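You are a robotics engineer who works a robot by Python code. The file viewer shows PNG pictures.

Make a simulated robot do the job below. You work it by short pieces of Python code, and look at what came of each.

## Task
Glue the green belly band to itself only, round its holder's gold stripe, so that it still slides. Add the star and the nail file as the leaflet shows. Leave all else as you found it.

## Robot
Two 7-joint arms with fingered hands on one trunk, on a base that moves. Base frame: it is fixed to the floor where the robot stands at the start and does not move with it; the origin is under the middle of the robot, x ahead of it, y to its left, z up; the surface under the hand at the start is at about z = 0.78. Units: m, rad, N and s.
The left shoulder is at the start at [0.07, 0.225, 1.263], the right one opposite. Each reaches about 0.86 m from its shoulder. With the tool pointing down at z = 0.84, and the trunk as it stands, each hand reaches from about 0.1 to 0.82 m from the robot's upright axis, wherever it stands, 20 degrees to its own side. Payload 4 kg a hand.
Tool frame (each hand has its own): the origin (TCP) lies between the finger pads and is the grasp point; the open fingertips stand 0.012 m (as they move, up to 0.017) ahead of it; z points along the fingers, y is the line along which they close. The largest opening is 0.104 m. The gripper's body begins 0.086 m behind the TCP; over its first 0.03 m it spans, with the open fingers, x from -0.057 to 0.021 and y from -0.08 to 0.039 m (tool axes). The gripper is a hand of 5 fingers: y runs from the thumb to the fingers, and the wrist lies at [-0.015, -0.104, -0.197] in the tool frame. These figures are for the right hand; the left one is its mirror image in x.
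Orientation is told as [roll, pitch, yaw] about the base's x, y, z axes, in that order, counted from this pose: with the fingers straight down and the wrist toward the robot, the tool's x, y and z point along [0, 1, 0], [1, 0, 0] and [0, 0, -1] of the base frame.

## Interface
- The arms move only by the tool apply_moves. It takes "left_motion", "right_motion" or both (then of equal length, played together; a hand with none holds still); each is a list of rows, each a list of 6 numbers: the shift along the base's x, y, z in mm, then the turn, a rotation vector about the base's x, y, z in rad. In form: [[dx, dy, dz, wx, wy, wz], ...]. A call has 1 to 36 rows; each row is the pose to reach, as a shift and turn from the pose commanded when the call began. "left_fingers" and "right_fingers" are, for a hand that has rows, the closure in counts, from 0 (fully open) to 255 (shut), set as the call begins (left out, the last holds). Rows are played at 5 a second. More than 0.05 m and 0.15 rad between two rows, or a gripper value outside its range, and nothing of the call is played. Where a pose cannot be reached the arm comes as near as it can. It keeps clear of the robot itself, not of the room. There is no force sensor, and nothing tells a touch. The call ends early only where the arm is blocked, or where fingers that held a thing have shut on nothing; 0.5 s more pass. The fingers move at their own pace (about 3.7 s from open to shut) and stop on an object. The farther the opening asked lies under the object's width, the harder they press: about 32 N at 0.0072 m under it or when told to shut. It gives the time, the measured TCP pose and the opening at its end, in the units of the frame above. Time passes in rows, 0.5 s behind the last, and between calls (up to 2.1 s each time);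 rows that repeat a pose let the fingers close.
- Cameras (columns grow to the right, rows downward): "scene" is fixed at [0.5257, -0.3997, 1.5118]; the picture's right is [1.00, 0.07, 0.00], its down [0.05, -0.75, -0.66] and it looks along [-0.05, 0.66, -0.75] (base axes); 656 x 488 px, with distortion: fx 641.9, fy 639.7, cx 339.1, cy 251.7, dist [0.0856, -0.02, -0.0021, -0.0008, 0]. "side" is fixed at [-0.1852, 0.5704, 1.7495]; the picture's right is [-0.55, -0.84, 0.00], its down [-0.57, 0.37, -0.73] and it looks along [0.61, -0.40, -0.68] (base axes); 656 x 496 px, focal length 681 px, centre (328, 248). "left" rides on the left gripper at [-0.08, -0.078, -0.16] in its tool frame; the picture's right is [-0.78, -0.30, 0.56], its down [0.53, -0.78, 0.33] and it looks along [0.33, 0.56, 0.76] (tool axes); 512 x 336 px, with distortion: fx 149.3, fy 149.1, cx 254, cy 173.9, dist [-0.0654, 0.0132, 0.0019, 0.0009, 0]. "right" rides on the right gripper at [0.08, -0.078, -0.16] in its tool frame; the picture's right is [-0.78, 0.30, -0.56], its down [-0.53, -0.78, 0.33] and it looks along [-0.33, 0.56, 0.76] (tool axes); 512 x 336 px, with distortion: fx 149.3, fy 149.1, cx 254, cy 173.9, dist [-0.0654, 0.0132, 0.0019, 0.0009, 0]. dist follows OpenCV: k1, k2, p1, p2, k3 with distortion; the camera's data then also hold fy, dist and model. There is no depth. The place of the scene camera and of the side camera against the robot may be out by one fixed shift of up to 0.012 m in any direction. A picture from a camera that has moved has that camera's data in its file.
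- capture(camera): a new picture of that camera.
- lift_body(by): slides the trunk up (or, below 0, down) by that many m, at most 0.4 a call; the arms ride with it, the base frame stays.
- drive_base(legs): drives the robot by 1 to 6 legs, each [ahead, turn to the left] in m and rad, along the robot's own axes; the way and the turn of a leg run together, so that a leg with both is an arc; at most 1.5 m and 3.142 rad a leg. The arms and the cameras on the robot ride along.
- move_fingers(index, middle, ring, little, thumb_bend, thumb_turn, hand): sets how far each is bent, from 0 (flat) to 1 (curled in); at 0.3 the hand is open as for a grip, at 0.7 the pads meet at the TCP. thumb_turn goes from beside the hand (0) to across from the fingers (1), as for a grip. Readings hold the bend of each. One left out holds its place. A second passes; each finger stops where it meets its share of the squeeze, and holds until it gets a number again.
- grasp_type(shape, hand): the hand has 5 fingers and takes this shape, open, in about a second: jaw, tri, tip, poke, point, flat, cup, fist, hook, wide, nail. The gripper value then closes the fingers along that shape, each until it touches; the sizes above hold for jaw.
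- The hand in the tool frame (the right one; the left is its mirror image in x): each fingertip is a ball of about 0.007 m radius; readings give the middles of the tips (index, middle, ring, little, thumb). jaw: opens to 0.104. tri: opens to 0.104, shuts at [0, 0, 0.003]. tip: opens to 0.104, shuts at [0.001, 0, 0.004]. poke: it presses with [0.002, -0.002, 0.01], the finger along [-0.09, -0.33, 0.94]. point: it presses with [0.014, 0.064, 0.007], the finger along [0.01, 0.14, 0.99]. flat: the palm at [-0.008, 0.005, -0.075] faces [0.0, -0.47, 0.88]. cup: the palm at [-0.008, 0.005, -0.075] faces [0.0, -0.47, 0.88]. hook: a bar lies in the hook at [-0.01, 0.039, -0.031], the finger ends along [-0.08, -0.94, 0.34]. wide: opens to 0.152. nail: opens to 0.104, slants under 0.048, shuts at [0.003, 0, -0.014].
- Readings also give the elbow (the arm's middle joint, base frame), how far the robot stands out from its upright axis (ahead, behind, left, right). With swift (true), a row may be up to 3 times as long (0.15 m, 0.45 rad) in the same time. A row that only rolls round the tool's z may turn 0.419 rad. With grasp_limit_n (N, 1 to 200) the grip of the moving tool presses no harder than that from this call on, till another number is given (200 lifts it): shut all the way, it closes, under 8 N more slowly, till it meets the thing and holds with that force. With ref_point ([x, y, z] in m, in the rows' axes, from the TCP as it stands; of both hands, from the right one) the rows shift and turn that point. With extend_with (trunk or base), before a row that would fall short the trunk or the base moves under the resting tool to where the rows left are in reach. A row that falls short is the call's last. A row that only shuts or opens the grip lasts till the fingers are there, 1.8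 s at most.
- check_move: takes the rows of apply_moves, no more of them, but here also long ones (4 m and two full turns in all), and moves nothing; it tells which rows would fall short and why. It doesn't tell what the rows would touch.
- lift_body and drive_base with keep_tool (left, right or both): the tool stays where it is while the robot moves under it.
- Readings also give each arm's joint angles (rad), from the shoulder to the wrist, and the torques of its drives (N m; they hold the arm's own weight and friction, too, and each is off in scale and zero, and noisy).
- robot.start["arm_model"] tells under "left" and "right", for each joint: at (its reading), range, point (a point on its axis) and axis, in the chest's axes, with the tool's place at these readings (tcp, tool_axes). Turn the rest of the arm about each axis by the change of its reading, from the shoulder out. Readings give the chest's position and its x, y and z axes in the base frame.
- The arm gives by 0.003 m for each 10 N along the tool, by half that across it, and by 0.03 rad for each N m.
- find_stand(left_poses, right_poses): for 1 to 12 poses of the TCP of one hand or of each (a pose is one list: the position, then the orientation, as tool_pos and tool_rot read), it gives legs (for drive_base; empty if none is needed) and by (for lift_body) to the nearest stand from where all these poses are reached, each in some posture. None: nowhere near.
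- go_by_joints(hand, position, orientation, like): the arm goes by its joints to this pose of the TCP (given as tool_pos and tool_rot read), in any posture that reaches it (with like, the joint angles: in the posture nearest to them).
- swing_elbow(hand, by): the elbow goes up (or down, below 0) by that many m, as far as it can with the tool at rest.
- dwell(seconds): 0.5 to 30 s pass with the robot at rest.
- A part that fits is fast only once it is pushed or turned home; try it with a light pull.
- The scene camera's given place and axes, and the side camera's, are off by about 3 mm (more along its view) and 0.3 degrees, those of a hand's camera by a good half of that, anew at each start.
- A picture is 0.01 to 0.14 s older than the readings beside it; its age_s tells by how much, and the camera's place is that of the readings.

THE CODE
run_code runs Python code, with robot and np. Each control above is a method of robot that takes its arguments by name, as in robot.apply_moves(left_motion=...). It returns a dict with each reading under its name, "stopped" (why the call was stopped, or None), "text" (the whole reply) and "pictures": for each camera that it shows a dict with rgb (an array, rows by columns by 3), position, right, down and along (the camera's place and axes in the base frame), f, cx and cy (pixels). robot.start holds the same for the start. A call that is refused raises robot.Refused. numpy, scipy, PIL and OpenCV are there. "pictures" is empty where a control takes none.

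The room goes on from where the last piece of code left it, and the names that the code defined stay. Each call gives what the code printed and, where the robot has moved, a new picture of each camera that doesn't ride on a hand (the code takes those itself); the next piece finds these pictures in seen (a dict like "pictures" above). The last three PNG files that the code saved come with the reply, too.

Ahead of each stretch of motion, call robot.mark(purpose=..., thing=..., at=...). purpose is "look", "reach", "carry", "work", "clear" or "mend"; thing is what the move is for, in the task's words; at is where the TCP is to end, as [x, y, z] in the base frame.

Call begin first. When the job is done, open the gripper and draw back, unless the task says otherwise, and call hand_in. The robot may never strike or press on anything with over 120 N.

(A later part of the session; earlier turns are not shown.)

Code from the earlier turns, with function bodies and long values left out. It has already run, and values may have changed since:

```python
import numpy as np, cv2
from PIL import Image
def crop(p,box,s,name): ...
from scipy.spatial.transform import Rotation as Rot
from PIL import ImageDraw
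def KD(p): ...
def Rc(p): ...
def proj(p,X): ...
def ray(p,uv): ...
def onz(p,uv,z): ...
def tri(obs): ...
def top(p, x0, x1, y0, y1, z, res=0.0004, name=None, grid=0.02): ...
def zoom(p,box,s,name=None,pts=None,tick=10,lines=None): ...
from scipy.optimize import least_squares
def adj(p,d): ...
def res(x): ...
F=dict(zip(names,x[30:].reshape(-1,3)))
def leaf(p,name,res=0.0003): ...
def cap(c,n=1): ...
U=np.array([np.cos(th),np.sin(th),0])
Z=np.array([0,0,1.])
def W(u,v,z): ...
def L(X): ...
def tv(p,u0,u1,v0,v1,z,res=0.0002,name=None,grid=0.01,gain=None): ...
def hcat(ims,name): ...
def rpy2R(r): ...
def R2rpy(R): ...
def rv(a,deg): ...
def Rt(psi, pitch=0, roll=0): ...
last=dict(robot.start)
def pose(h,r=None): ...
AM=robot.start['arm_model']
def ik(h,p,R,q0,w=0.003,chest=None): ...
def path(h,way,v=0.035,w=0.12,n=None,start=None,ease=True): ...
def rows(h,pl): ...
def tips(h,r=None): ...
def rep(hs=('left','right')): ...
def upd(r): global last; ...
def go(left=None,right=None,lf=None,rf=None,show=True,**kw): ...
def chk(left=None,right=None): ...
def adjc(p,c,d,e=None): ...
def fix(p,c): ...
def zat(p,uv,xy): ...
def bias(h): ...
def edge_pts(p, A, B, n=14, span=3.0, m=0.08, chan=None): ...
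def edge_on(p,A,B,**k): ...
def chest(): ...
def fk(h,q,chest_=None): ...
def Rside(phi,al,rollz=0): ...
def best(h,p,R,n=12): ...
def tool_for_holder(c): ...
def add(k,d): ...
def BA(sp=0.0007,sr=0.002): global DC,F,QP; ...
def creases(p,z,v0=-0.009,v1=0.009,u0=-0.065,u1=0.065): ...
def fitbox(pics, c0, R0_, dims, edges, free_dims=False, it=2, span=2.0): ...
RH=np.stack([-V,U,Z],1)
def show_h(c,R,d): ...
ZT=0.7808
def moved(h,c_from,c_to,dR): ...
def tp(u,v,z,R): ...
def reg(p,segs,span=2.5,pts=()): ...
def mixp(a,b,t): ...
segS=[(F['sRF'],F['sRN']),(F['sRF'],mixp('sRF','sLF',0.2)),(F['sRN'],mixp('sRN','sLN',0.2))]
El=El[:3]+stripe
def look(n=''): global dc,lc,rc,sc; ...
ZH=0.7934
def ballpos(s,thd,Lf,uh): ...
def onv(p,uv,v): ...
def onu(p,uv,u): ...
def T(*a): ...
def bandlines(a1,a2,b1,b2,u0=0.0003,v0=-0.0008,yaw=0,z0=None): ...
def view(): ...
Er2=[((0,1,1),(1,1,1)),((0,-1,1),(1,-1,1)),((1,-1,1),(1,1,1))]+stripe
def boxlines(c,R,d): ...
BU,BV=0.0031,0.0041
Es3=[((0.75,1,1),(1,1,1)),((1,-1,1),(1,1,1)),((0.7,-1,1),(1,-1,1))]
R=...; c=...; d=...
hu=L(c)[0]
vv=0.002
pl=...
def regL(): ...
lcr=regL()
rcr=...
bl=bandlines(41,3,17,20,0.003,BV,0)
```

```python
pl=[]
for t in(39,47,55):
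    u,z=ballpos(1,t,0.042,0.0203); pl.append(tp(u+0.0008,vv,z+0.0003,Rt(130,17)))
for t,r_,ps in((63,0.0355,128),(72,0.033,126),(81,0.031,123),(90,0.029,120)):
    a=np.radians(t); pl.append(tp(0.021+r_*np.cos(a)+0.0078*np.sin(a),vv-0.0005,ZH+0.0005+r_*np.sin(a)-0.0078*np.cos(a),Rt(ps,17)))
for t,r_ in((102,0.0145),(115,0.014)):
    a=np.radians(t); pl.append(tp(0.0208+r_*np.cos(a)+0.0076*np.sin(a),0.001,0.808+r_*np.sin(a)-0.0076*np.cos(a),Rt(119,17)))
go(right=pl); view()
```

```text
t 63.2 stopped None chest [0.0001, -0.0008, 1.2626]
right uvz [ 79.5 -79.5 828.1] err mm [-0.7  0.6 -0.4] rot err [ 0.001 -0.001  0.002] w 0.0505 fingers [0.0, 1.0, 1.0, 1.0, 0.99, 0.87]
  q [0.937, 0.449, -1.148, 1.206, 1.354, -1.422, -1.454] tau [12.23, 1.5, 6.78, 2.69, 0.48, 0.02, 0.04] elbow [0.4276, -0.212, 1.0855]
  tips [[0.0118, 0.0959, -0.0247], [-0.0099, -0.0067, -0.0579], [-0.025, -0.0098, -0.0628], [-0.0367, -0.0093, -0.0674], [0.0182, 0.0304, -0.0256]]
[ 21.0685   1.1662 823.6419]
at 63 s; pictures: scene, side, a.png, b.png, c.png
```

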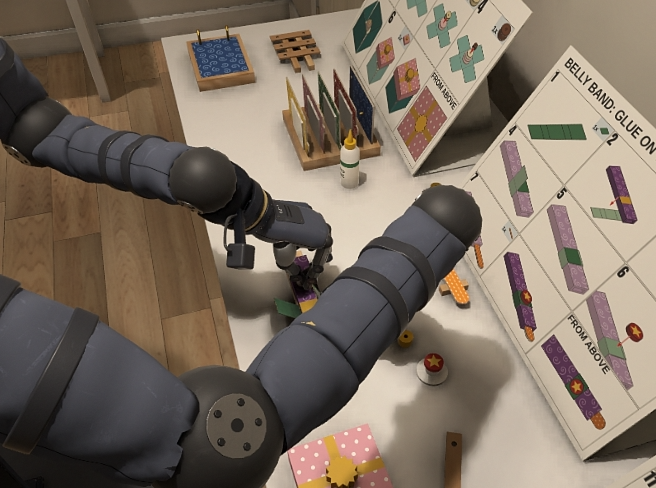

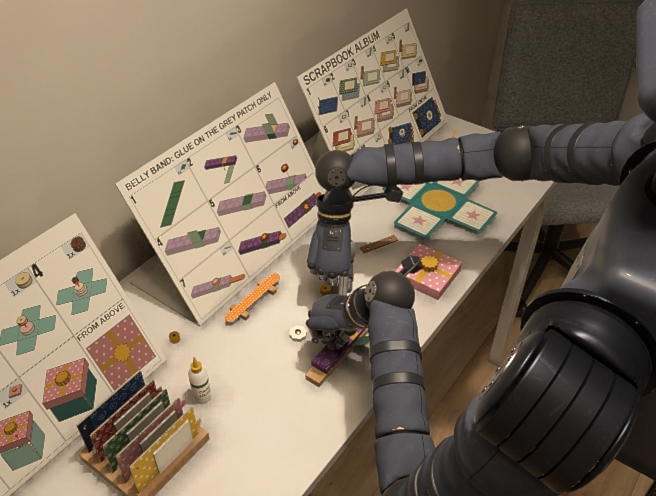

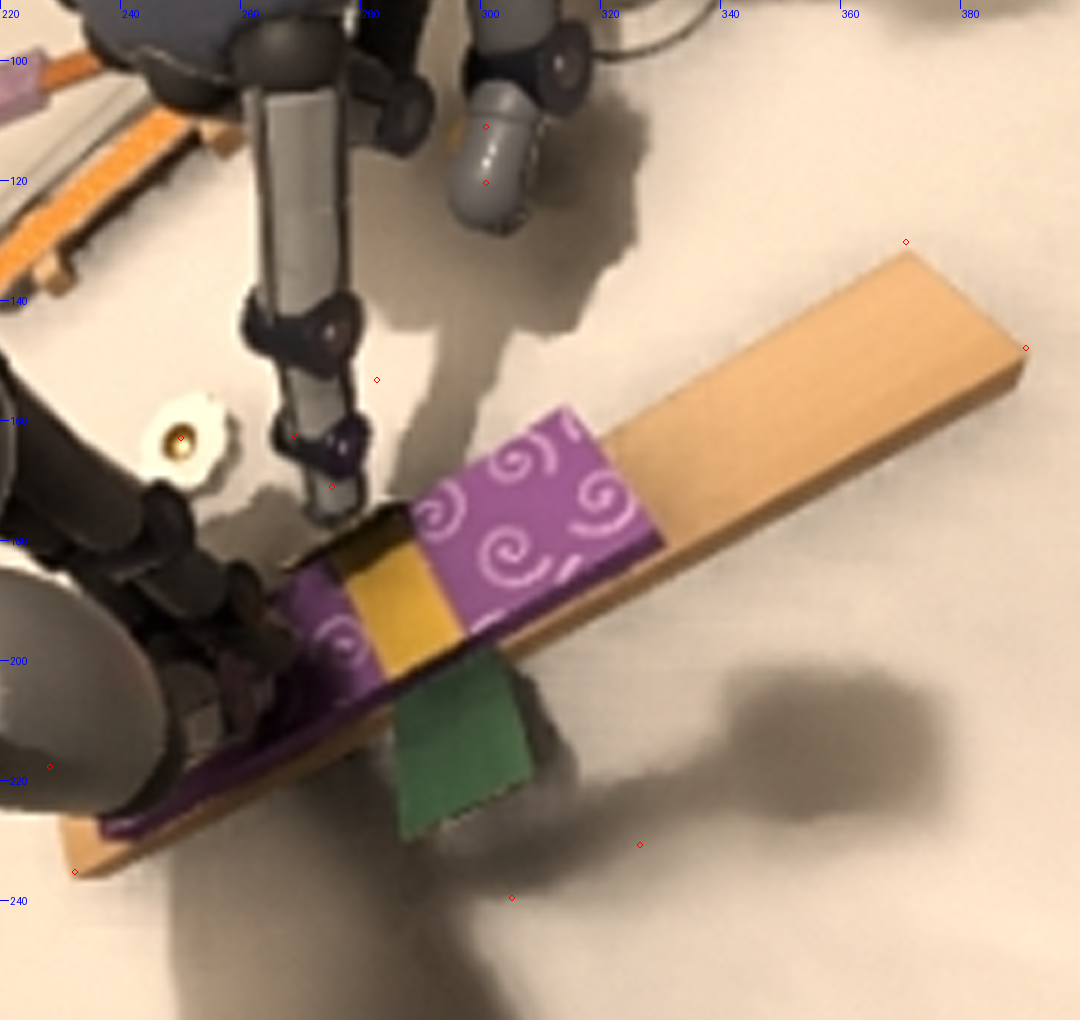

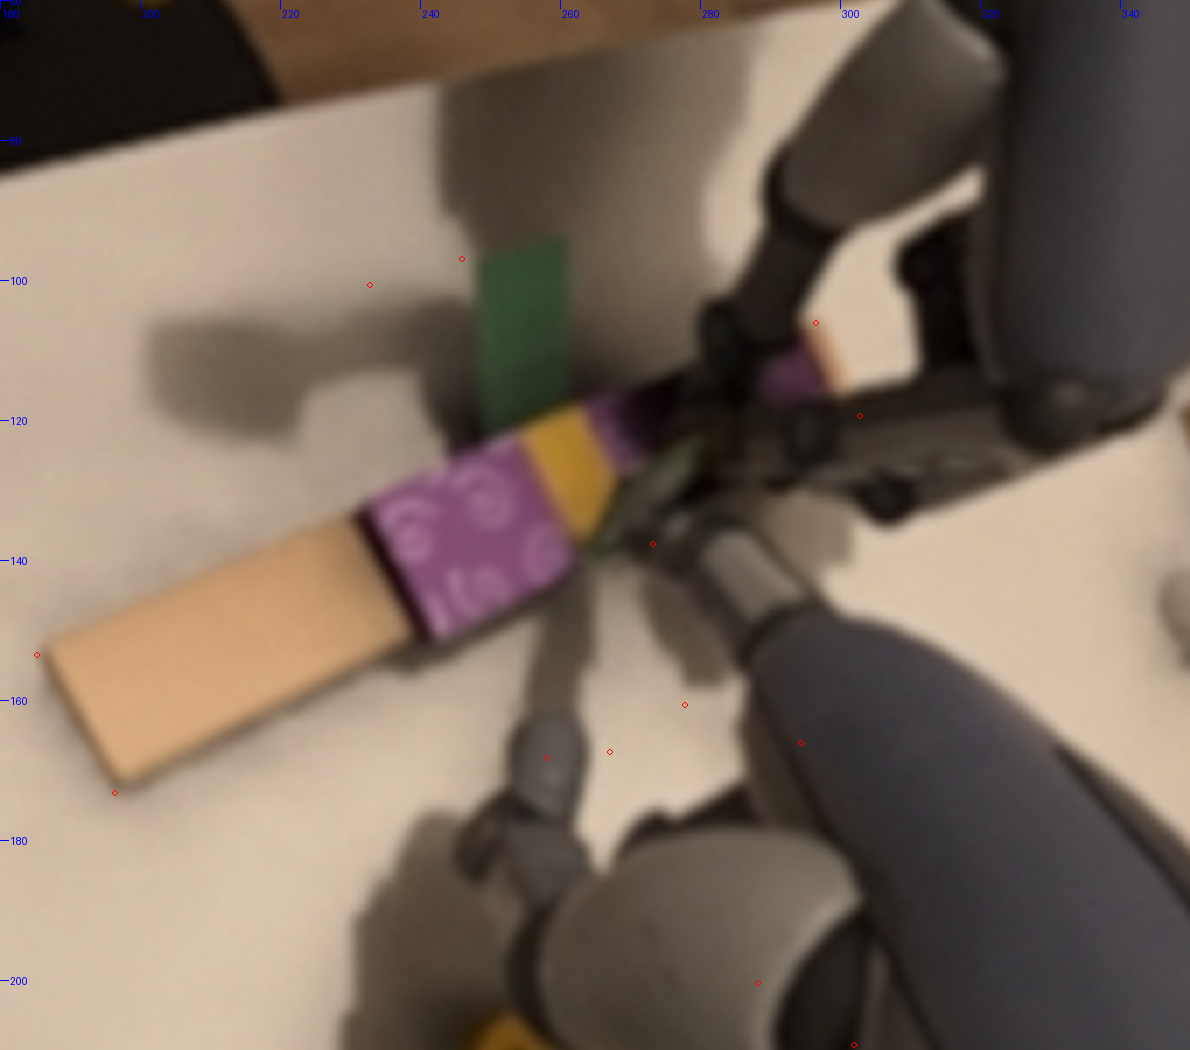

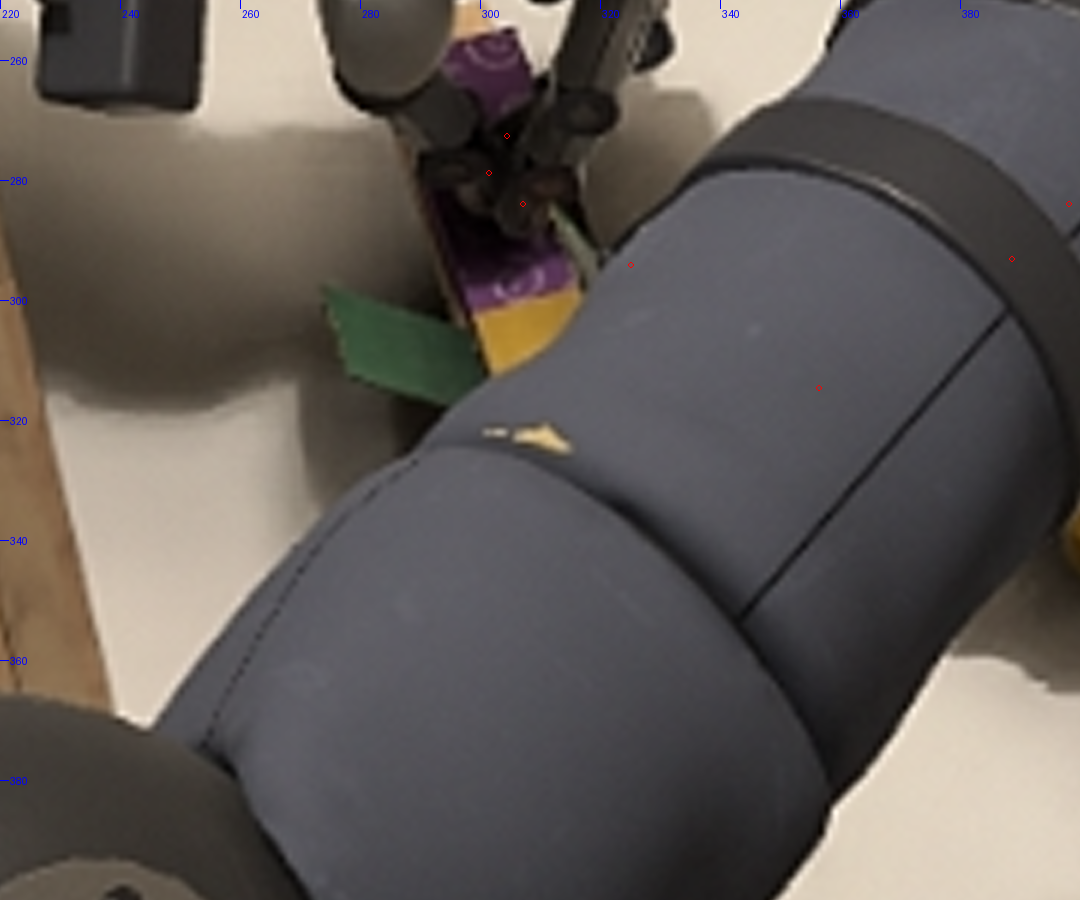

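```python
pl=[]
for t,r_,v_ in((128,0.0129,0.0),(141,0.0117,-0.001),(154,0.0104,-0.002),(167,0.009,-0.003),(180,0.0077,-0.004)):
    a=np.radians(t); pl.append(tp(0.0206+r_*np.cos(a)+0.0074*np.sin(a),v_,0.8075+r_*np.sin(a)-0.0074*np.cos(a),Rt(119,17)))
pl.append(tp(0.0131,-0.0048,0.8132,Rt(119,17)))
go(right=pl); view()
zoom(lc,(250,145,330,235),12,'a.png')
zoom(rc,(230,100,300,170),14,'b.png')
```

```text
t 65.1 stopped None chest [-0.0001, -0.0007, 1.2625]
right uvz [ 69.9 -85.8 816.6] err mm [-1.7  0.1 -1.2] rot err [0.003 0.004 0.   ] w 0.0505 fingers [0.01, 1.0, 1.0, 1.0, 0.99, 0.87]
  q [0.908, 0.473, -1.148, 1.232, 1.351, -1.403, -1.457] tau [12.26, 1.46, 6.73, 2.49, 0.3, -0.14, 0.0] elbow [0.4228, -0.2204, 1.084]
  tips [[0.0113, 0.0963, -0.0261], [-0.0099, -0.0067, -0.0579], [-0.025, -0.0098, -0.0628], [-0.0367, -0.0093, -0.0674], [0.0182, 0.0304, -0.0256]]
[ 11.6324  -4.1017 813.8735]
at 65 s; pictures: scene, side, c.png, a.png, b.png
```

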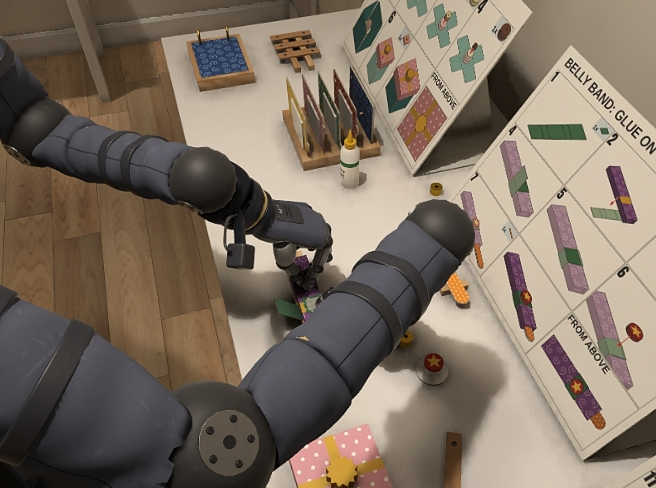

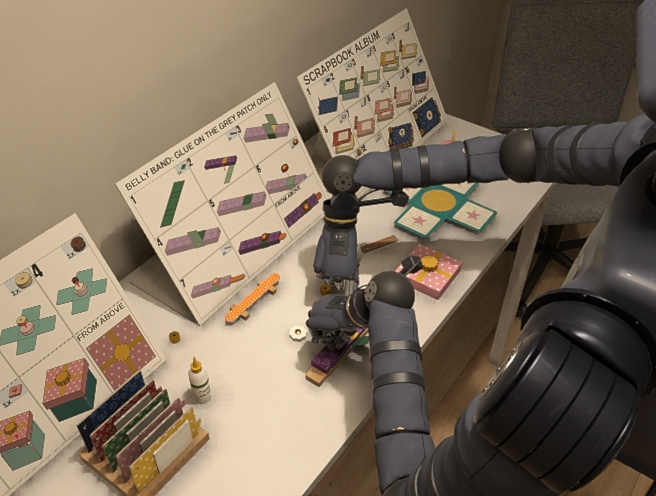

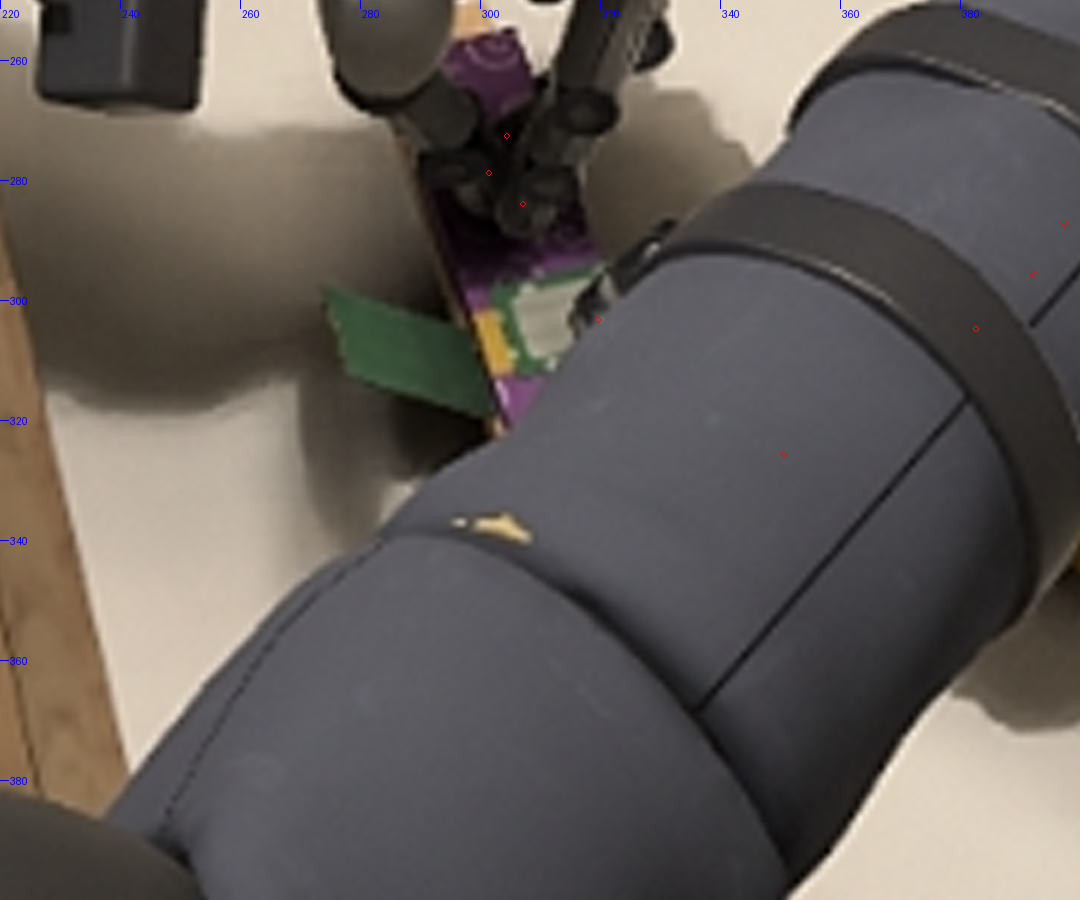

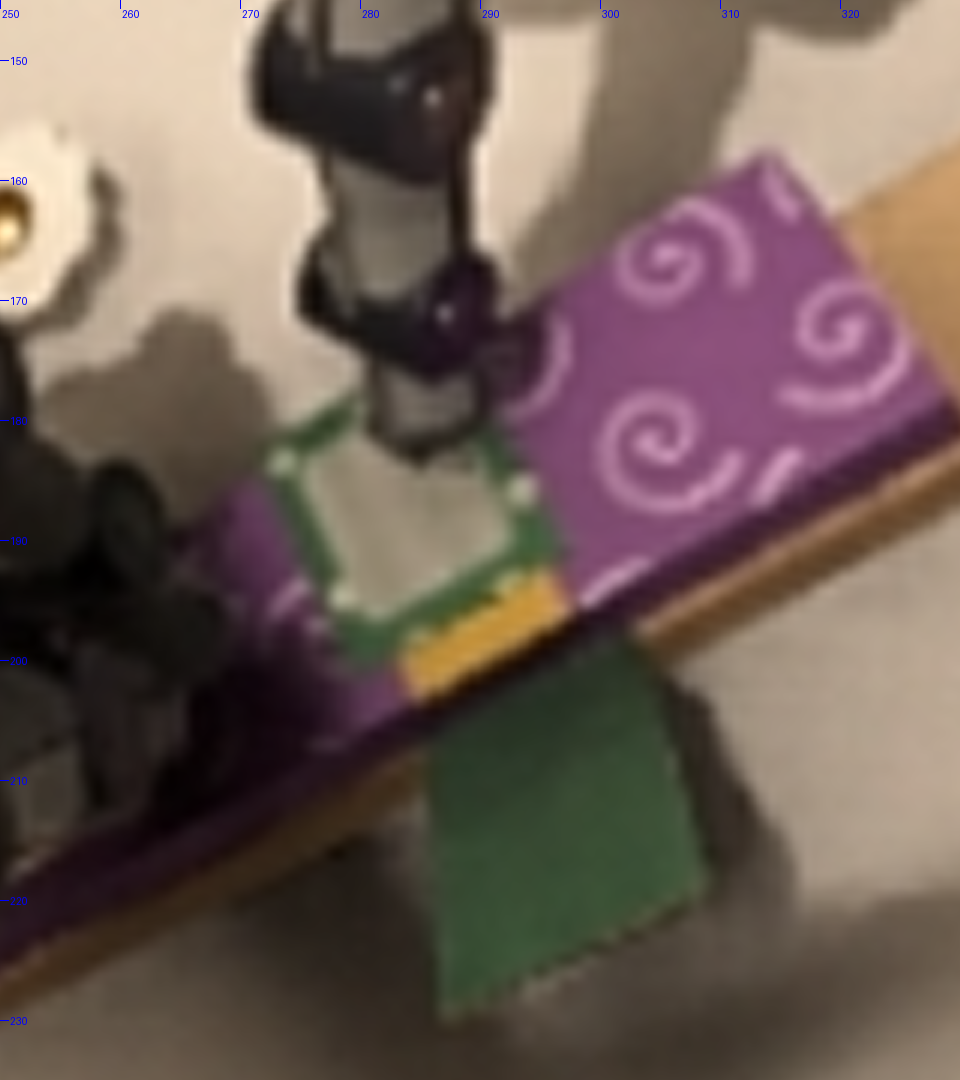

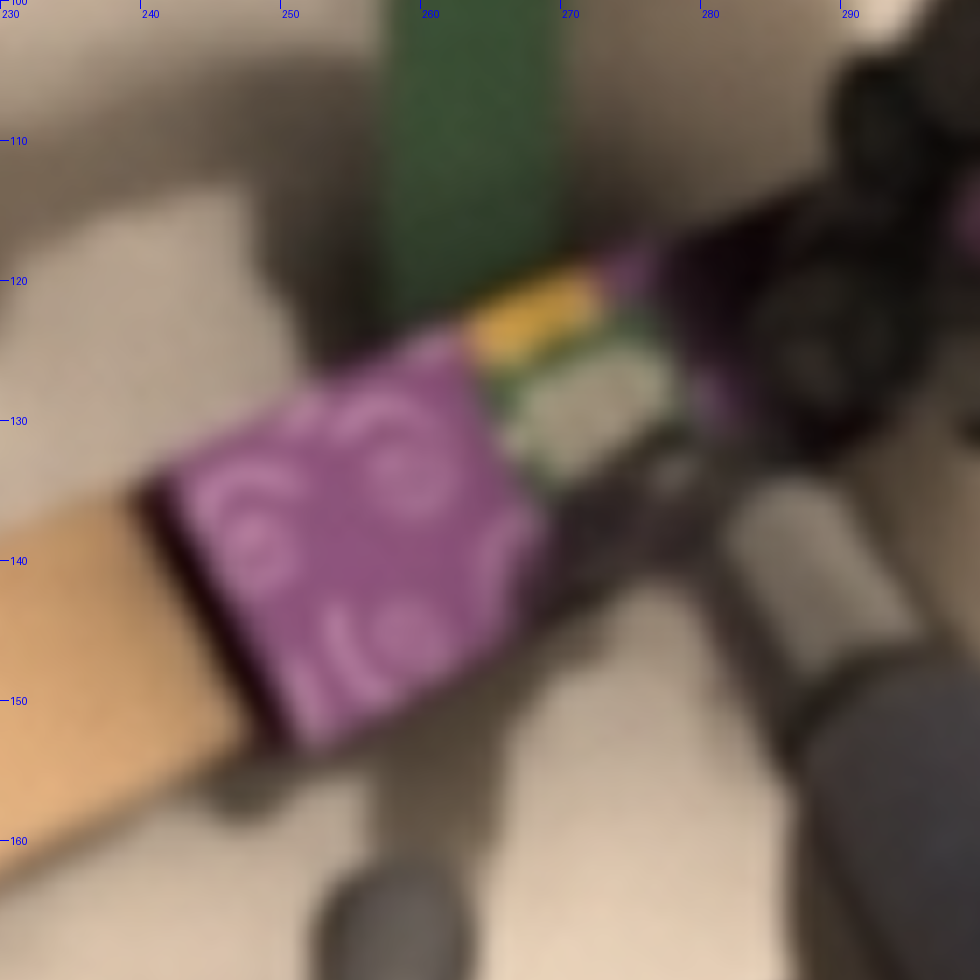

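```python
lcr=regL()
rcr=reg(rc,[(mixp('sRN','sLN',0.03),mixp('sRN','sLN',0.25)),segS[0]],span=4)
print('patch'); T((lcr,(281.0,197.2)),(sc,(308.2,310.5))) if 0 else None
T((lcr,(281.0,197.2)),(sc,(304.4,299.0))); T((lcr,(293.2,190.0)),(sc,(308.2,310.3)))
print('flap end'); T((lcr,(280.0,201.3)),(sc,(301.3,297.5))); T((lcr,(297.2,191.2)),(sc,(306.5,313.0)))
hcat([tv(lcr,-0.03,0.04,-0.03,0.035,0.8075,0.0001,grid=0.005),tv(sc,-0.03,0.04,-0.03,0.035,0.8075,0.0001,grid=0.005)],'a.png')
G=F['gtip'].copy(); print(L(G)*1000)
def side_view(p,c,w,z0,z1,res=0.0002):
    d=c-p['position']; d[2]=0; d/=np.linalg.norm(d); e=np.cross(d,Z)
    A,B=np.meshgrid(np.arange(-w,w,res),np.arange(z1,z0,-res)); X=np.array([c[0],c[1],0])+A[...,None]*e+B[...,None]*Z
    uv=proj(p,X).astype(np.float32); im=Image.fromarray(cv2.remap(p['rgb'],uv[...,0],uv[...,1],cv2.INTER_CUBIC)); dr=ImageDraw.Draw(im,'RGBA')
    for z in np.arange(np.ceil(z0*100)/100,z1,0.01): dr.line([(0,(z1-z)/res),(im.width,(z1-z)/res)],fill=(0,0,255,60)); dr.text((2,(z1-z)/res),'%.0f'%(z*1000),fill=(0,0,255,255))
    for a in np.arange(-0.05,0.051,0.01): dr.line([((a+w)/res,0),((a+w)/res,im.height)],fill=(0,0,255,60))
    return im
hcat([side_view(sc,G,0.04,0.76,0.90),side_view(dc,G,0.04,0.76,0.90)],'b.png')
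tv(dc,-0.13,0.27,0.1,0.5,0.781,0.0005,'c.png',0.02)
T((sc,(303.2,170.3)),(dc,(208.5,437.5)));T((sc,(303,162)),(dc,(208,431)))
```

```text
reg [ 0.0011  0.0001 -0.0005 -0.0003 -0.0006 -0.0003] 16 0.39422320261580546
reg [ 0.0022 -0.0009 -0.0003 -0.0006 -0.0008 -0.0003] 16 1.711572792583099
patch
[ -5.2  12.5 808.7] [array([-0., -0.]), array([-0.,  0.])]
[ -4.3  -4.9 805.9] [array([0.3, 0.2]), array([ 0.2, -0.2])]
flap end
[ -8.8  16.2 808.4] [array([-0.3, -0.2]), array([-0.2,  0.2])]
[ -7.8  -8.3 805.3] [array([0.1, 0.1]), array([ 0.1, -0.1])]
[132.1104 247.361  889.6648]
[ 68.1 297.6 780.8] [array([ 0.5, -0.4]), array([0.5, 0.4])]
[ 67.8 296.6 799.5] [array([ 0.2, -0.2]), array([0.2, 0.2])]
at 65 s; pictures: a.png, b.png, c.png
```

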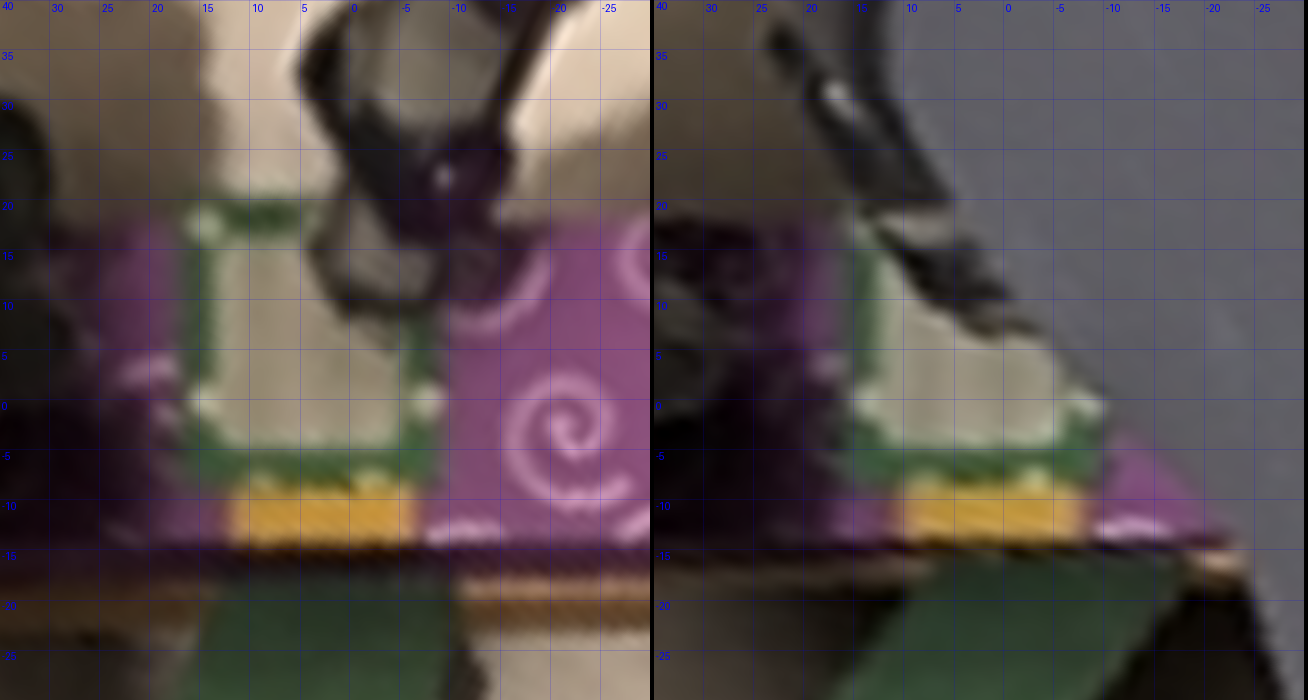

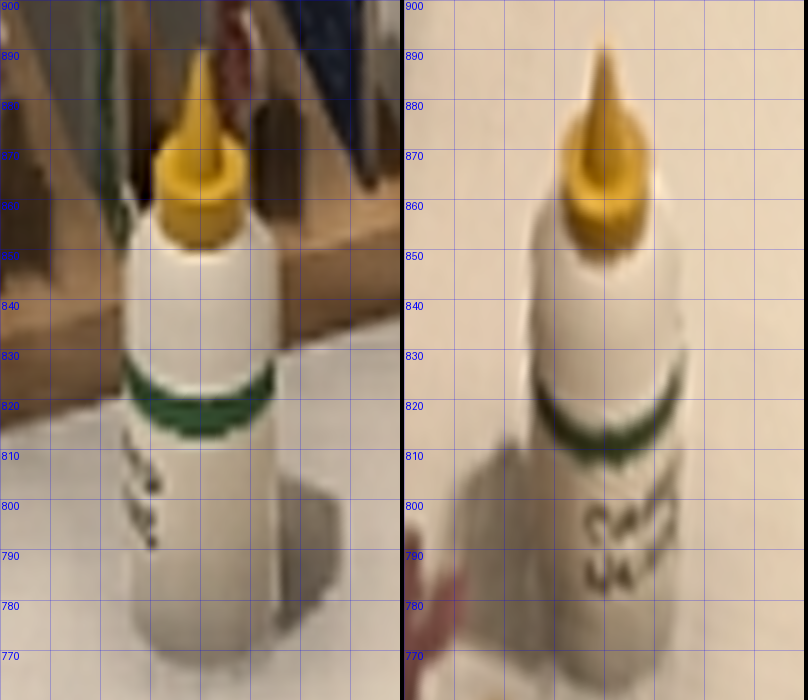

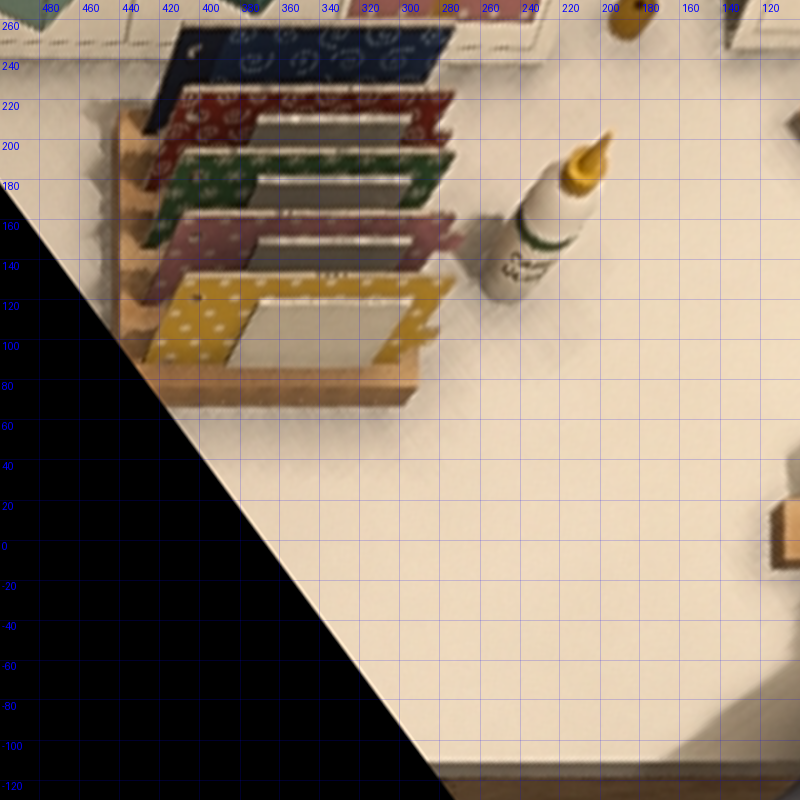

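```python
def ikm(h,p,R,q0):
    rg=np.array(AM[h]['range']); mid=rg.mean(1); hw=(rg[:,1]-rg[:,0])/2
    def f(q):
        a,B,_=fk(h,q); m=hw-np.abs(q-mid); return np.concatenate([a-p,0.2*Rot.from_matrix(B@R.T).as_rotvec(),0.002*np.exp(-m/0.2),0.0001*(q-q0)])
    s=least_squares(f,q0); q=s.x; return q,np.linalg.norm(s.fun[:6]),(hw-np.abs(q-mid)).min()
Bg=G.copy(); Bg[2]=ZT+0.052
for ph,al in((25,18),(25,25),(20,30),(30,20)):
    for q0 in([0.3,0,-0.5,1.2,-1.0,-1.8,2.7],[0.38,-0.04,-0.69,1.1,2.13,1.62,-0.11]):
        q,e,m=ikm('left',Bg,Rside(ph,al),np.array(q0)); print(ph,al,np.round(q,2),round(e,4),round(m,2),np.round(L(fk('left',q)[2][[3,5]]),3).tolist())
al=20; aT=np.array([-np.cos(np.radians(al)),0,-np.sin(np.radians(al))]); nT=aT*0.057
for ph in(-30,-45,-60,-75):
  for be,ro in((15,180),(10,190)):
    R=Rside(ph,be,ro); p=W(0.002,0.006,0.809)-R@nT
    for q0 in([1.16,0.33,-2.14,1.23,-2.65,-0.82,2.26],[0.71,0.4,-1.33,1.23,-0.57,0.83,-0.27]):
        q,e,m=ikm('left',p,R,np.array(q0)); print(ph,be,ro,np.round(q,2),round(e,4),round(m,2),'gam',round(np.degrees(np.arccos(-(R@aT)[2]))),'cam',np.round(L(p+R@[-0.08,-0.078,-0.16]),3),np.round(L(fk('left',q)[2][[3,5]]),3).tolist())
```

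```text
25 18 [ 0.34 -0.29 -0.28  0.92 -1.51 -1.45  3.16] 0.0009 -0.16 [[-0.27, 0.19, 0.972], [0.002, 0.072, 0.88]]
25 18 [ 0.45 -0.09 -0.73  0.92  2.09  1.68  0.09] 0.0 0.31 [[-0.238, 0.245, 0.974], [0.002, 0.071, 0.879]]
25 25 [ 0.34 -0.26 -0.33  1.01 -1.36 -1.49  3.  ] 0.0002 -0.0 [[-0.269, 0.198, 0.97], [0.008, 0.075, 0.903]]
25 25 [ 0.43 -0.09 -0.68  1.    2.14  1.68 -0.06] 0.0 0.31 [[-0.24, 0.246, 0.972], [0.009, 0.074, 0.903]]
20 30 [ 0.31 -0.17 -0.43  1.14 -1.19 -1.5   2.85] 0.0 0.15 [[-0.276, 0.224, 0.96], [0.0, 0.088, 0.918]]
20 30 [ 0.39 -0.05 -0.66  1.14  2.19  1.63 -0.21] 0.0 0.35 [[-0.253, 0.261, 0.964], [0.0, 0.088, 0.918]]
30 20 [ 0.4  -0.32 -0.23  0.83 -1.5  -1.52  3.17] 0.0011 -0.17 [[-0.252, 0.18, 0.984], [0.019, 0.062, 0.887]]
30 20 [ 0.5  -0.14 -0.7   0.82  2.13  1.73  0.11] 0.0 0.26 [[-0.222, 0.229, 0.986], [0.019, 0.062, 0.886]]
-30 15 180 [ 0.77  0.52 -1.61  1.59 -2.07 -0.18  1.5 ] 0.0 0.79 gam 35 cam [-0.082  0.145  0.82 ] [[-0.187, 0.435, 1.049], [-0.079, 0.173, 0.921]]
-30 15 180 [ 0.56  0.5  -1.32  1.59 -0.54  0.11 -0.21] 0.0 0.9 gam 35 cam [-0.082  0.145  0.82 ] [[-0.23, 0.429, 1.012], [-0.079, 0.173, 0.921]]
-30 10 190 [ 0.65  0.51 -1.47  1.62 -2.13 -0.05  1.26] 0.0 0.74 gam 32 cam [-0.079  0.147  0.821] [[-0.211, 0.432, 1.027], [-0.091, 0.165, 0.924]]
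-30 10 190 [ 0.59  0.5  -1.38  1.62 -0.61  0.03 -0.3 ] 0.0 0.89 gam 32 cam [-0.079  0.147  0.821] [[-0.224, 0.43, 1.016], [-0.091, 0.165, 0.924]]
-45 15 180 [ 1.13  0.42 -2.08  1.45 -2.33 -0.5   2.01] 0.0 0.49 gam 35 cam [-0.044  0.162  0.82 ] [[-0.118, 0.408, 1.124], [-0.033, 0.189, 0.921]]
-45 15 180 [ 0.68  0.48 -1.37  1.45 -0.57  0.44 -0.15] 0.0 0.89 gam 35 cam [-0.044  0.162  0.82 ] [[-0.201, 0.426, 1.031], [-0.033, 0.189, 0.921]]
-45 10 190 [ 1.12  0.43 -2.06  1.5  -2.31 -0.42  1.76] 0.0 0.51 gam 32 cam [-0.04   0.163  0.821] [[-0.122, 0.413, 1.12], [-0.047, 0.184, 0.924]]
-45 10 190 [ 0.67  0.5  -1.39  1.5  -0.67  0.38 -0.25] 0.0 0.9 gam 32 cam [-0.04   0.163  0.821] [[-0.204, 0.429, 1.031], [-0.047, 0.184, 0.924]]
-60 15 180 [ 1.26  0.29 -2.27  1.26 -2.54 -0.79  2.28] 0.0 0.29 gam 35 cam [-0.002  0.168  0.82 ] [[-0.092, 0.37, 1.152], [0.016, 0.192, 0.921]]
-60 15 180 [ 0.78  0.42 -1.41  1.26 -0.58  0.79 -0.15] 0.0 0.82 gam 35 cam [-0.002  0.168  0.82 ] [[-0.174, 0.405, 1.044], [0.016, 0.192, 0.921]]
-60 10 190 [ 1.27  0.31 -2.27  1.33 -2.54 -0.72  2.06] 0.0 0.29 gam 32 cam [0.002 0.168 0.821] [[-0.093, 0.376, 1.154], [0.001, 0.19, 0.924]]
-60 10 190 [ 0.75  0.44 -1.4   1.33 -0.67  0.74 -0.28] 0.0 0.84 gam 32 cam [0.002 0.168 0.821] [[-0.181, 0.413, 1.042], [0.001, 0.19, 0.924]]
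-75 15 180 [ 1.28  0.15 -2.39  1.01 -2.67 -1.11  2.42] 0.0 0.18 gam 35 cam [0.04  0.164 0.82 ] [[-0.082, 0.325, 1.156], [0.063, 0.182, 0.921]]
-75 15 180 [ 0.88  0.3  -1.47  1.01 -0.56  1.13 -0.22] 0.0 0.7 gam 35 cam [0.04  0.164 0.82 ] [[-0.144, 0.367, 1.06], [0.063, 0.182, 0.921]]
-75 10 190 [ 1.31  0.18 -2.4   1.1  -2.68 -1.03  2.21] 0.0 0.17 gam 32 cam [0.044 0.163 0.821] [[-0.081, 0.334, 1.163], [0.048, 0.184, 0.924]]
-75 10 190 [ 0.85  0.34 -1.45  1.1  -0.64  1.07 -0.37] 0.0 0.74 gam 32 cam [0.044 0.163 0.821] [[-0.152, 0.381, 1.056], [0.048, 0.184, 0.924]]
at 65 s; pictures: none, as the robot has not moved
```

```python
def chain(a,b,ra,rb,n=5): return [list(np.array(a)+(np.array(b)-np.array(a))*t)+[ra+(rb-ra)*t] for t in np.linspace(0,1,n)]
def hand_spheres(h,mode,ty=0.022):
    S=[]
    S+=[[-15,-104,-197,47]]+chain([-15,-80,-165],[-15,-58,-136],39,38,3)+[[80,-78,-160,26]]+chain([20,-80,-165],[80,-78,-160],12,12)
    for x in(4,-17,-38): S+=chain([x*0.6-6,-35,-108],[x,22,-70],24,17)
    for x in((-28,-43) if mode=='tri' else(-11,-28,-43)): S+=chain([x,30,-61],[x,24,-22],10,9)+chain([x,24,-22],[x,-5,-40],9,8,3)
    if mode=='flat':
        S+=chain([10,30,-61],[12,96,-25],10,8,9)+chain([10,-35,-85],[20,-15,-35],16,12)+chain([20,-15,-35],[18,30,-26],11,8)
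    else:
        t=ty*1000
        for x in((8,-9) if mode=='tri' else(3,)): S+=chain([x,30,-61],[x,30+0.55*t,-24],10,9)+chain([x,30+0.55*t,-24],[x,t,4],9,8)
        S+=chain([8,-35,-85],[2,-22-0.6*t,-35],16,12)+chain([2,-22-0.6*t,-35],[0,-t,3],10,8)
    S=np.array(S,float)/1000
    if h=='left': S[:,0]*=-1
    return S
def wsph(S,pr): return np.c_[S[:,:3]@pr[1].T+pr[0],S[:,3]]
def gap(A,B):
    D=np.linalg.norm(A[:,None,:3]-B[None,:,:3],axis=2)-A[:,None,3]-B[None,:,3]; i,j=np.unravel_index(D.argmin(),D.shape); return round(D.min()*1000,1),int(i),int(j)
def boxgap(A,lo,hi):
    X=L(A[:,:3]); d=np.linalg.norm(np.maximum(0,np.maximum(np.array(lo)-X,X-np.array(hi))),axis=1)-A[:,3]; return round(d.min()*1000,1)
OBST={'table':([-0.112,-1,0.7],[0.5,0.8,ZT]),'rack':([0.068,0.297,0.7],[0.22,0.445,0.80]),'cards':([0.078,0.297,0.7],[0.21,0.44,0.875]),'holder':([-0.015,-0.115,0.7],[0.02,0.115,0.806]),'flap':([-0.046,-0.009,0.8],[-0.03,0.017,0.824])}
def leafgap(A):
    X=L(A[:,:3]); return round(((0.242-X[:,0])*0.869+(X[:,2]-ZT)*0.495-A[:,3]).min()*1000,1)
al=18; aT=np.array([-np.cos(np.radians(al)),0,-np.sin(np.radians(al))]); nT=aT*0.058
SB=np.array(chain(-aT*0.045,aT*0.018,0.017,0.015,7)+chain(aT*0.03,aT*0.05,0.01,0.003,4))
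SL=hand_spheres('left','tri'); SR=wsph(hand_spheres('right','flat'),pose('right'))
for ph in(-45,-60,-75,-85):
  for be,ro in((14,180),(9,190),(4,200)):
    R=Rside(ph,be,ro); p=W(0.001,0.007,0.809)-R@nT; A=wsph(SL,(p,R))
    print(ph,be,ro,'gam',round(np.degrees(np.arccos(-(R@aT)[2]))),gap(A,SR),gap(wsph(SB,(p,R)),SR),{k:boxgap(A,*o) for k,o in OBST.items()})
for ph in(20,25,30):
    A=wsph(hand_spheres('left','tri',0.031),(Bg,Rside(ph,al))); print(ph,gap(A,SR),{k:boxgap(A,*o) for k,o in OBST.items()})
Rb=Rside(27,al); dB=rv(Z,27)@U
lift=(W(-0.005,0.12,0.885),Rt(0,-10)); pre=(Bg-0.06*dB+0.055*Z,Rb)
qa,e=ik('left',*lift,np.array(last['left_joint angles'])); qb,e,m=ikm('left',*pre,np.array([0.38,-0.04,-0.69,1.1,2.13,1.62,-0.11])); print(qa,qb,m)
for t in np.linspace(0,1,11):
    p,R,_=fk('left',qa+(qb-qa)*t); A=wsph(hand_spheres('left','tri',0.031),(p,R)); print(np.round(L(p),3),gap(A,SR),{k:boxgap(A,*o) for k,o in OBST.items()},leafgap(A))
```

```text
-45 14 180 gam 32 (np.float64(2.6), 50, 53) (np.float64(-5.7), 6, 54) {'table': np.float64(12.5), 'rack': np.float64(144.1), 'cards': np.float64(115.1), 'holder': np.float64(33.2), 'flap': np.float64(26.4)}
-45 9 190 gam 29 (np.float64(10.1), 50, 53) (np.float64(-3.5), 6, 54) {'table': np.float64(13.6), 'rack': np.float64(147.2), 'cards': np.float64(129.4), 'holder': np.float64(32.5), 'flap': np.float64(19.1)}
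-45 4 200 gam 30 (np.float64(15.3), 70, 52) (np.float64(0.2), 6, 54) {'table': np.float64(15.4), 'rack': np.float64(146.8), 'cards': np.float64(146.0), 'holder': np.float64(28.5), 'flap': np.float64(9.9)}
-60 14 180 gam 32 (np.float64(8.9), 70, 52) (np.float64(-6.1), 6, 54) {'table': np.float64(12.5), 'rack': np.float64(120.4), 'cards': np.float64(82.5), 'holder': np.float64(31.2), 'flap': np.float64(24.7)}
-60 9 190 gam 29 (np.float64(9.4), 70, 52) (np.float64(-0.9), 6, 54) {'table': np.float64(13.6), 'rack': np.float64(118.9), 'cards': np.float64(92.7), 'holder': np.float64(31.4), 'flap': np.float64(17.2)}
-60 4 200 gam 30 (np.float64(14.0), 70, 52) (np.float64(2.1), 9, 57) {'table': np.float64(15.4), 'rack': np.float64(118.9), 'cards': np.float64(104.7), 'holder': np.float64(30.3), 'flap': np.float64(8.5)}
-75 14 180 gam 32 (np.float64(0.4), 70, 52) (np.float64(-3.8), 6, 54) {'table': np.float64(12.5), 'rack': np.float64(109.4), 'cards': np.float64(74.7), 'holder': np.float64(30.2), 'flap': np.float64(22.3)}
-75 9 190 gam 29 (np.float64(6.5), 70, 52) (np.float64(1.6), 9, 57) {'table': np.float64(13.6), 'rack': np.float64(109.8), 'cards': np.float64(76.4), 'holder': np.float64(30.9), 'flap': np.float64(15.6)}
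-75 4 200 gam 30 (np.float64(15.3), 70, 52) (np.float64(3.7), 9, 57) {'table': np.float64(15.4), 'rack': np.float64(110.3), 'cards': np.float64(79.0), 'holder': np.float64(31.4), 'flap': np.float64(7.8)}
-85 14 180 gam 32 (np.float64(-2.9), 70, 52) (np.float64(-1.1), 6, 54) {'table': np.float64(12.5), 'rack': np.float64(115.2), 'cards': np.float64(85.8), 'holder': np.float64(35.6), 'flap': np.float64(20.9)}
-85 9 190 gam 29 (np.float64(6.9), 70, 52) (np.float64(2.6), 9, 57) {'table': np.float64(13.6), 'rack': np.float64(116.9), 'cards': np.float64(81.8), 'holder': np.float64(35.2), 'flap': np.float64(15.6)}
-85 4 200 gam 30 (np.float64(17.5), 70, 52) (np.float64(4.7), 10, 57) {'table': np.float64(15.4), 'rack': np.float64(117.6), 'cards': np.float64(76.8), 'holder': np.float64(34.4), 'flap': np.float64(8.1)}
20 (np.float64(58.6), 0, 57) {'table': np.float64(8.9), 'rack': np.float64(22.6), 'cards': np.float64(3.4), 'holder': np.float64(22.9), 'flap': np.float64(41.6)}
25 (np.float64(47.1), 0, 57) {'table': np.float64(8.9), 'rack': np.float64(23.2), 'cards': np.float64(6.6), 'holder': np.float64(21.5), 'flap': np.float64(37.4)}
30 (np.float64(38.3), 0, 56) {'table': np.float64(8.9), 'rack': np.float64(24.0), 'cards': np.float64(10.1), 'holder': np.float64(23.4), 'flap': np.float64(38.6)}
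[ 0.1832  0.2696 -0.7977  2.089  -0.2785 -1.4581  0.8227] [ 0.2482 -0.1746 -0.6056  1.2703  1.826   1.7579 -0.1477] 0.22687271172089418
[-0.005  0.12   0.885] (np.float64(123.0), 50, 57) {'table': np.float64(87.9), 'rack': np.float64(172.8), 'cards': np.float64(143.4), 'holder': np.float64(65.6), 'flap': np.float64(107.7)} 231.8
[0.005 0.039 0.89 ] (np.float64(50.4), 50, 19) {'table': np.float64(91.3), 'rack': np.float64(235.0), 'cards': np.float64(212.3), 'holder': np.float64(66.6), 'flap': np.float64(54.9)} 224.9
[ 0.01  -0.029  0.92 ] (np.float64(16.0), 50, 12) {'table': np.float64(116.6), 'rack': np.float64(289.4), 'cards': np.float64(255.3), 'holder': np.float64(91.4), 'flap': np.float64(75.4)} 235.0
[ 0.019 -0.072  0.968] (np.float64(0.2), 60, 3) {'table': np.float64(160.8), 'rack': np.float64(289.1), 'cards': np.float64(250.4), 'holder': np.float64(135.6), 'flap': np.float64(132.8)} 244.8
[ 0.039 -0.084  1.023] (np.float64(-7.5), 60, 0) {'table': np.float64(183.7), 'rack': np.float64(280.0), 'cards': np.float64(242.8), 'holder': np.float64(170.4), 'flap': np.float64(160.5)} 251.5
[ 0.071 -0.062  1.07 ] (np.float64(15.4), 70, 0) {'table': np.float64(170.9), 'rack': np.float64(272.3), 'cards': np.float64(237.2), 'holder': np.float64(154.9), 'flap': np.float64(145.4)} 246.3
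[ 0.107 -0.011  1.091] (np.float64(39.4), 70, 0) {'table': np.float64(158.0), 'rack': np.float64(266.4), 'cards': np.float64(233.7), 'holder': np.float64(139.9), 'flap': np.float64(128.9)} 227.6
[0.138 0.057 1.079] (np.float64(96.3), 70, 0) {'table': np.float64(145.0), 'rack': np.float64(262.5), 'cards': np.float64(221.1), 'holder': np.float64(125.3), 'flap': np.float64(112.6)} 201.5
[0.149 0.128 1.032] (np.float64(108.2), 0, 14) {'table': np.float64(132.0), 'rack': np.float64(208.0), 'cards': np.float64(152.9), 'holder': np.float64(111.2), 'flap': np.float64(96.5)} 180.5
[0.13  0.186 0.962] (np.float64(92.4), 0, 14) {'table': np.float64(119.2), 'rack': np.float64(140.0), 'cards': np.float64(91.6), 'holder': np.float64(97.7), 'flap': np.float64(80.9)} 172.0
[0.079 0.22  0.888] (np.float64(77.9), 0, 14) {'table': np.float64(63.9), 'rack': np.float64(84.0), 'cards': np.float64(42.5), 'holder': np.float64(66.8), 'flap': np.float64(65.8)} 172.0
at 65 s; pictures: none, as the robot has not moved
```

```python
for ph,be,ro in((-80,4,200),(-80,7,196),(-90,4,200),(-90,7,196)):
    R=Rside(ph,be,ro); p=W(0.001,0.007,0.809)-R@nT; A=wsph(SL,(p,R)); q,e,m=ikm('left',p,R,np.array([0.85,0.34,-1.45,1.1,-0.64,1.07,-0.37]))
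    print(ph,be,ro,gap(A,SR),gap(wsph(SB[:8],(p,R)),SR),boxgap(A,*OBST['flap']),boxgap(A,*OBST['table']),np.round(q,2),round(e,4))
SO=hand_spheres('left','tri',0.031)
def sim(pl,S=SO):
    for p,R in pl:
        A=wsph(S,(p,R)); print(np.round(L(p),3),gap(A,SR)[0],[boxgap(A,*o) for k,o in OBST.items()],leafgap(A))
OBST['bottle']=([0.119,0.234,0.7],[0.145,0.260,0.89])
pre=(Bg-0.07*dB+0.07*Z,Rside(24,al)); qb,e,m=ikm('left',*pre,qb); print(qb,m)
q1=np.array([0.05,0.15,-0.25,1.75,-0.1,-0.3,0.5])
P1=fk('left',q1)[:2]; print(L(P1[0]),np.degrees(R2rpy(P1[1])),L(fk('left',q1)[2][[3,5]]))
sim([fk('left',q1+(qb-q1)*t)[:2] for t in np.linspace(0,1,9)])
up=(W(0.001,0.046,0.835),Rt(0))
pl=path('left',[(W(0.0015,0.043,0.823),Rt(0))],n=2,ease=False); pl+=path('left',[(W(0.003,0.06,0.86),Rt(0,-6)),P1],start=pl[-1]); print(); sim(pl); chk(left=pl)
```

```text
-80 4 200 (np.float64(16.3), 70, 52) (np.float64(7.4), 7, 56) 8.0 15.4 [ 0.86  0.36 -1.47  1.13 -0.66  1.11 -0.58] 0.0
-80 7 196 (np.float64(11.4), 70, 52) (np.float64(5.6), 7, 56) 11.0 17.2 [ 0.88  0.34 -1.49  1.1  -0.64  1.13 -0.5 ] 0.0
-90 4 200 (np.float64(18.9), 70, 52) (np.float64(9.4), 7, 56) 8.2 15.4 [ 0.95  0.26 -1.6   0.94 -0.57  1.31 -0.69] 0.0
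-90 7 196 (np.float64(13.8), 70, 52) (np.float64(7.6), 7, 56) 11.1 17.2 [ 0.97  0.24 -1.62  0.9  -0.55  1.34 -0.61] 0.0
[ 0.1963 -0.1549 -0.6245  1.3904  1.804   1.7362 -0.2235] 0.24653201230004762
[0.1482 0.1896 0.9233] [-19.879  -45.288   25.6861] [[-0.3572  0.333   0.937 ]
 [-0.0595  0.2538  0.9759]]
[0.148 0.19  0.923] 199.0 [np.float64(110.5), np.float64(138.7), np.float64(74.2), np.float64(145.0), np.float64(191.3), np.float64(37.9)] 130.0
[0.147 0.135 0.969] 154.3 [np.float64(140.5), np.float64(168.1), np.float64(112.3), np.float64(155.3), np.float64(193.9), np.float64(78.9)] 156.4
[0.142 0.111 1.017] 151.2 [np.float64(134.0), np.float64(176.1), np.float64(133.5), np.float64(136.0), np.float64(184.6), np.float64(108.4)] 184.8
[0.139 0.116 1.055] 159.0 [np.float64(128.8), np.float64(184.3), np.float64(147.5), np.float64(120.0), np.float64(160.6), np.float64(121.8)] 202.7
[0.137 0.142 1.071] 163.1 [np.float64(125.0), np.float64(196.7), np.float64(155.1), np.float64(108.4), np.float64(138.2), np.float64(123.7)] 210.7
[0.135 0.175 1.059] 143.4 [np.float64(122.4), np.float64(203.8), np.float64(140.8), np.float64(102.4), np.float64(117.9), np.float64(110.8)] 209.0
[0.127 0.204 1.021] 126.2 [np.float64(121.0), np.float64(170.7), np.float64(104.5), np.float64(101.4), np.float64(101.0), np.float64(79.3)] 203.5
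[0.106 0.219 0.964] 111.3 [np.float64(120.7), np.float64(127.5), np.float64(67.0), np.float64(102.1), np.float64(88.6), np.float64(44.2)] 190.7
[0.07  0.216 0.903] 97.6 [np.float64(78.9), np.float64(98.9), np.float64(51.1), np.float64(81.4), np.float64(82.1), np.float64(50.1)] 188.4

[0.001 0.043 0.818] 29.2 [np.float64(25.1), np.float64(209.9), np.float64(206.1), np.float64(6.6), np.float64(17.0), np.float64(162.0)] 189.5
[0.002 0.043 0.823] 29.6 [np.float64(30.2), np.float64(210.9), np.float64(206.3), np.float64(10.0), np.float64(17.6), np.float64(161.9)] 191.9
[0.001 0.046 0.83 ] 33.4 [np.float64(37.7), np.float64(210.1), np.float64(204.4), np.float64(16.0), np.float64(20.8), np.float64(160.4)] 196.5
[0.001 0.054 0.851] 50.0 [np.float64(56.7), np.float64(208.8), np.float64(197.9), np.float64(34.0), np.float64(34.9), np.float64(156.2)] 207.7
[0.008 0.07  0.87 ] 76.0 [np.float64(73.1), np.float64(201.4), np.float64(182.3), np.float64(48.4), np.float64(57.5), np.float64(142.2)] 213.2
[0.019 0.087 0.885] 90.8 [np.float64(85.1), np.float64(192.0), np.float64(165.0), np.float64(59.9), np.float64(80.3), np.float64(123.6)] 212.4
[0.036 0.106 0.899] 108.2 [np.float64(95.3), np.float64(182.6), np.float64(147.0), np.float64(70.1), np.float64(105.4), np.float64(102.9)] 206.5
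[0.057 0.126 0.909] 130.1 [np.float64(103.2), np.float64(173.9), np.float64(129.3), np.float64(79.3), np.float64(133.5), np.float64(80.6)] 195.1
[0.085 0.147 0.917] 154.5 [np.float64(108.6), np.float64(162.8), np.float64(111.3), np.float64(96.6), np.float64(165.4), np.float64(59.2)] 177.6
[0.118 0.17  0.922] 176.0 [np.float64(110.9), np.float64(149.9), np.float64(90.8), np.float64(123.7), np.float64(187.8), np.float64(45.5)] 153.9
[0.14  0.185 0.923] 192.7 [np.float64(110.8), np.float64(141.6), np.float64(78.4), np.float64(139.5), np.float64(190.3), np.float64(38.9)] 136.4
[0.148 0.19  0.923] 199.0 [np.float64(110.5), np.float64(138.7), np.float64(74.2), np.float64(145.0), np.float64(191.3), np.float64(37.9)] 130.0
every row is in reach
left fingertips at the last pose, as now bent (base frame): [[0.53, 0.327, 0.924], [0.526, 0.345, 0.921], [0.468, 0.358, 0.958], [0.461, 0.37, 0.959], [0.524, 0.334, 0.92]]
at 65 s; pictures: scene, side
```

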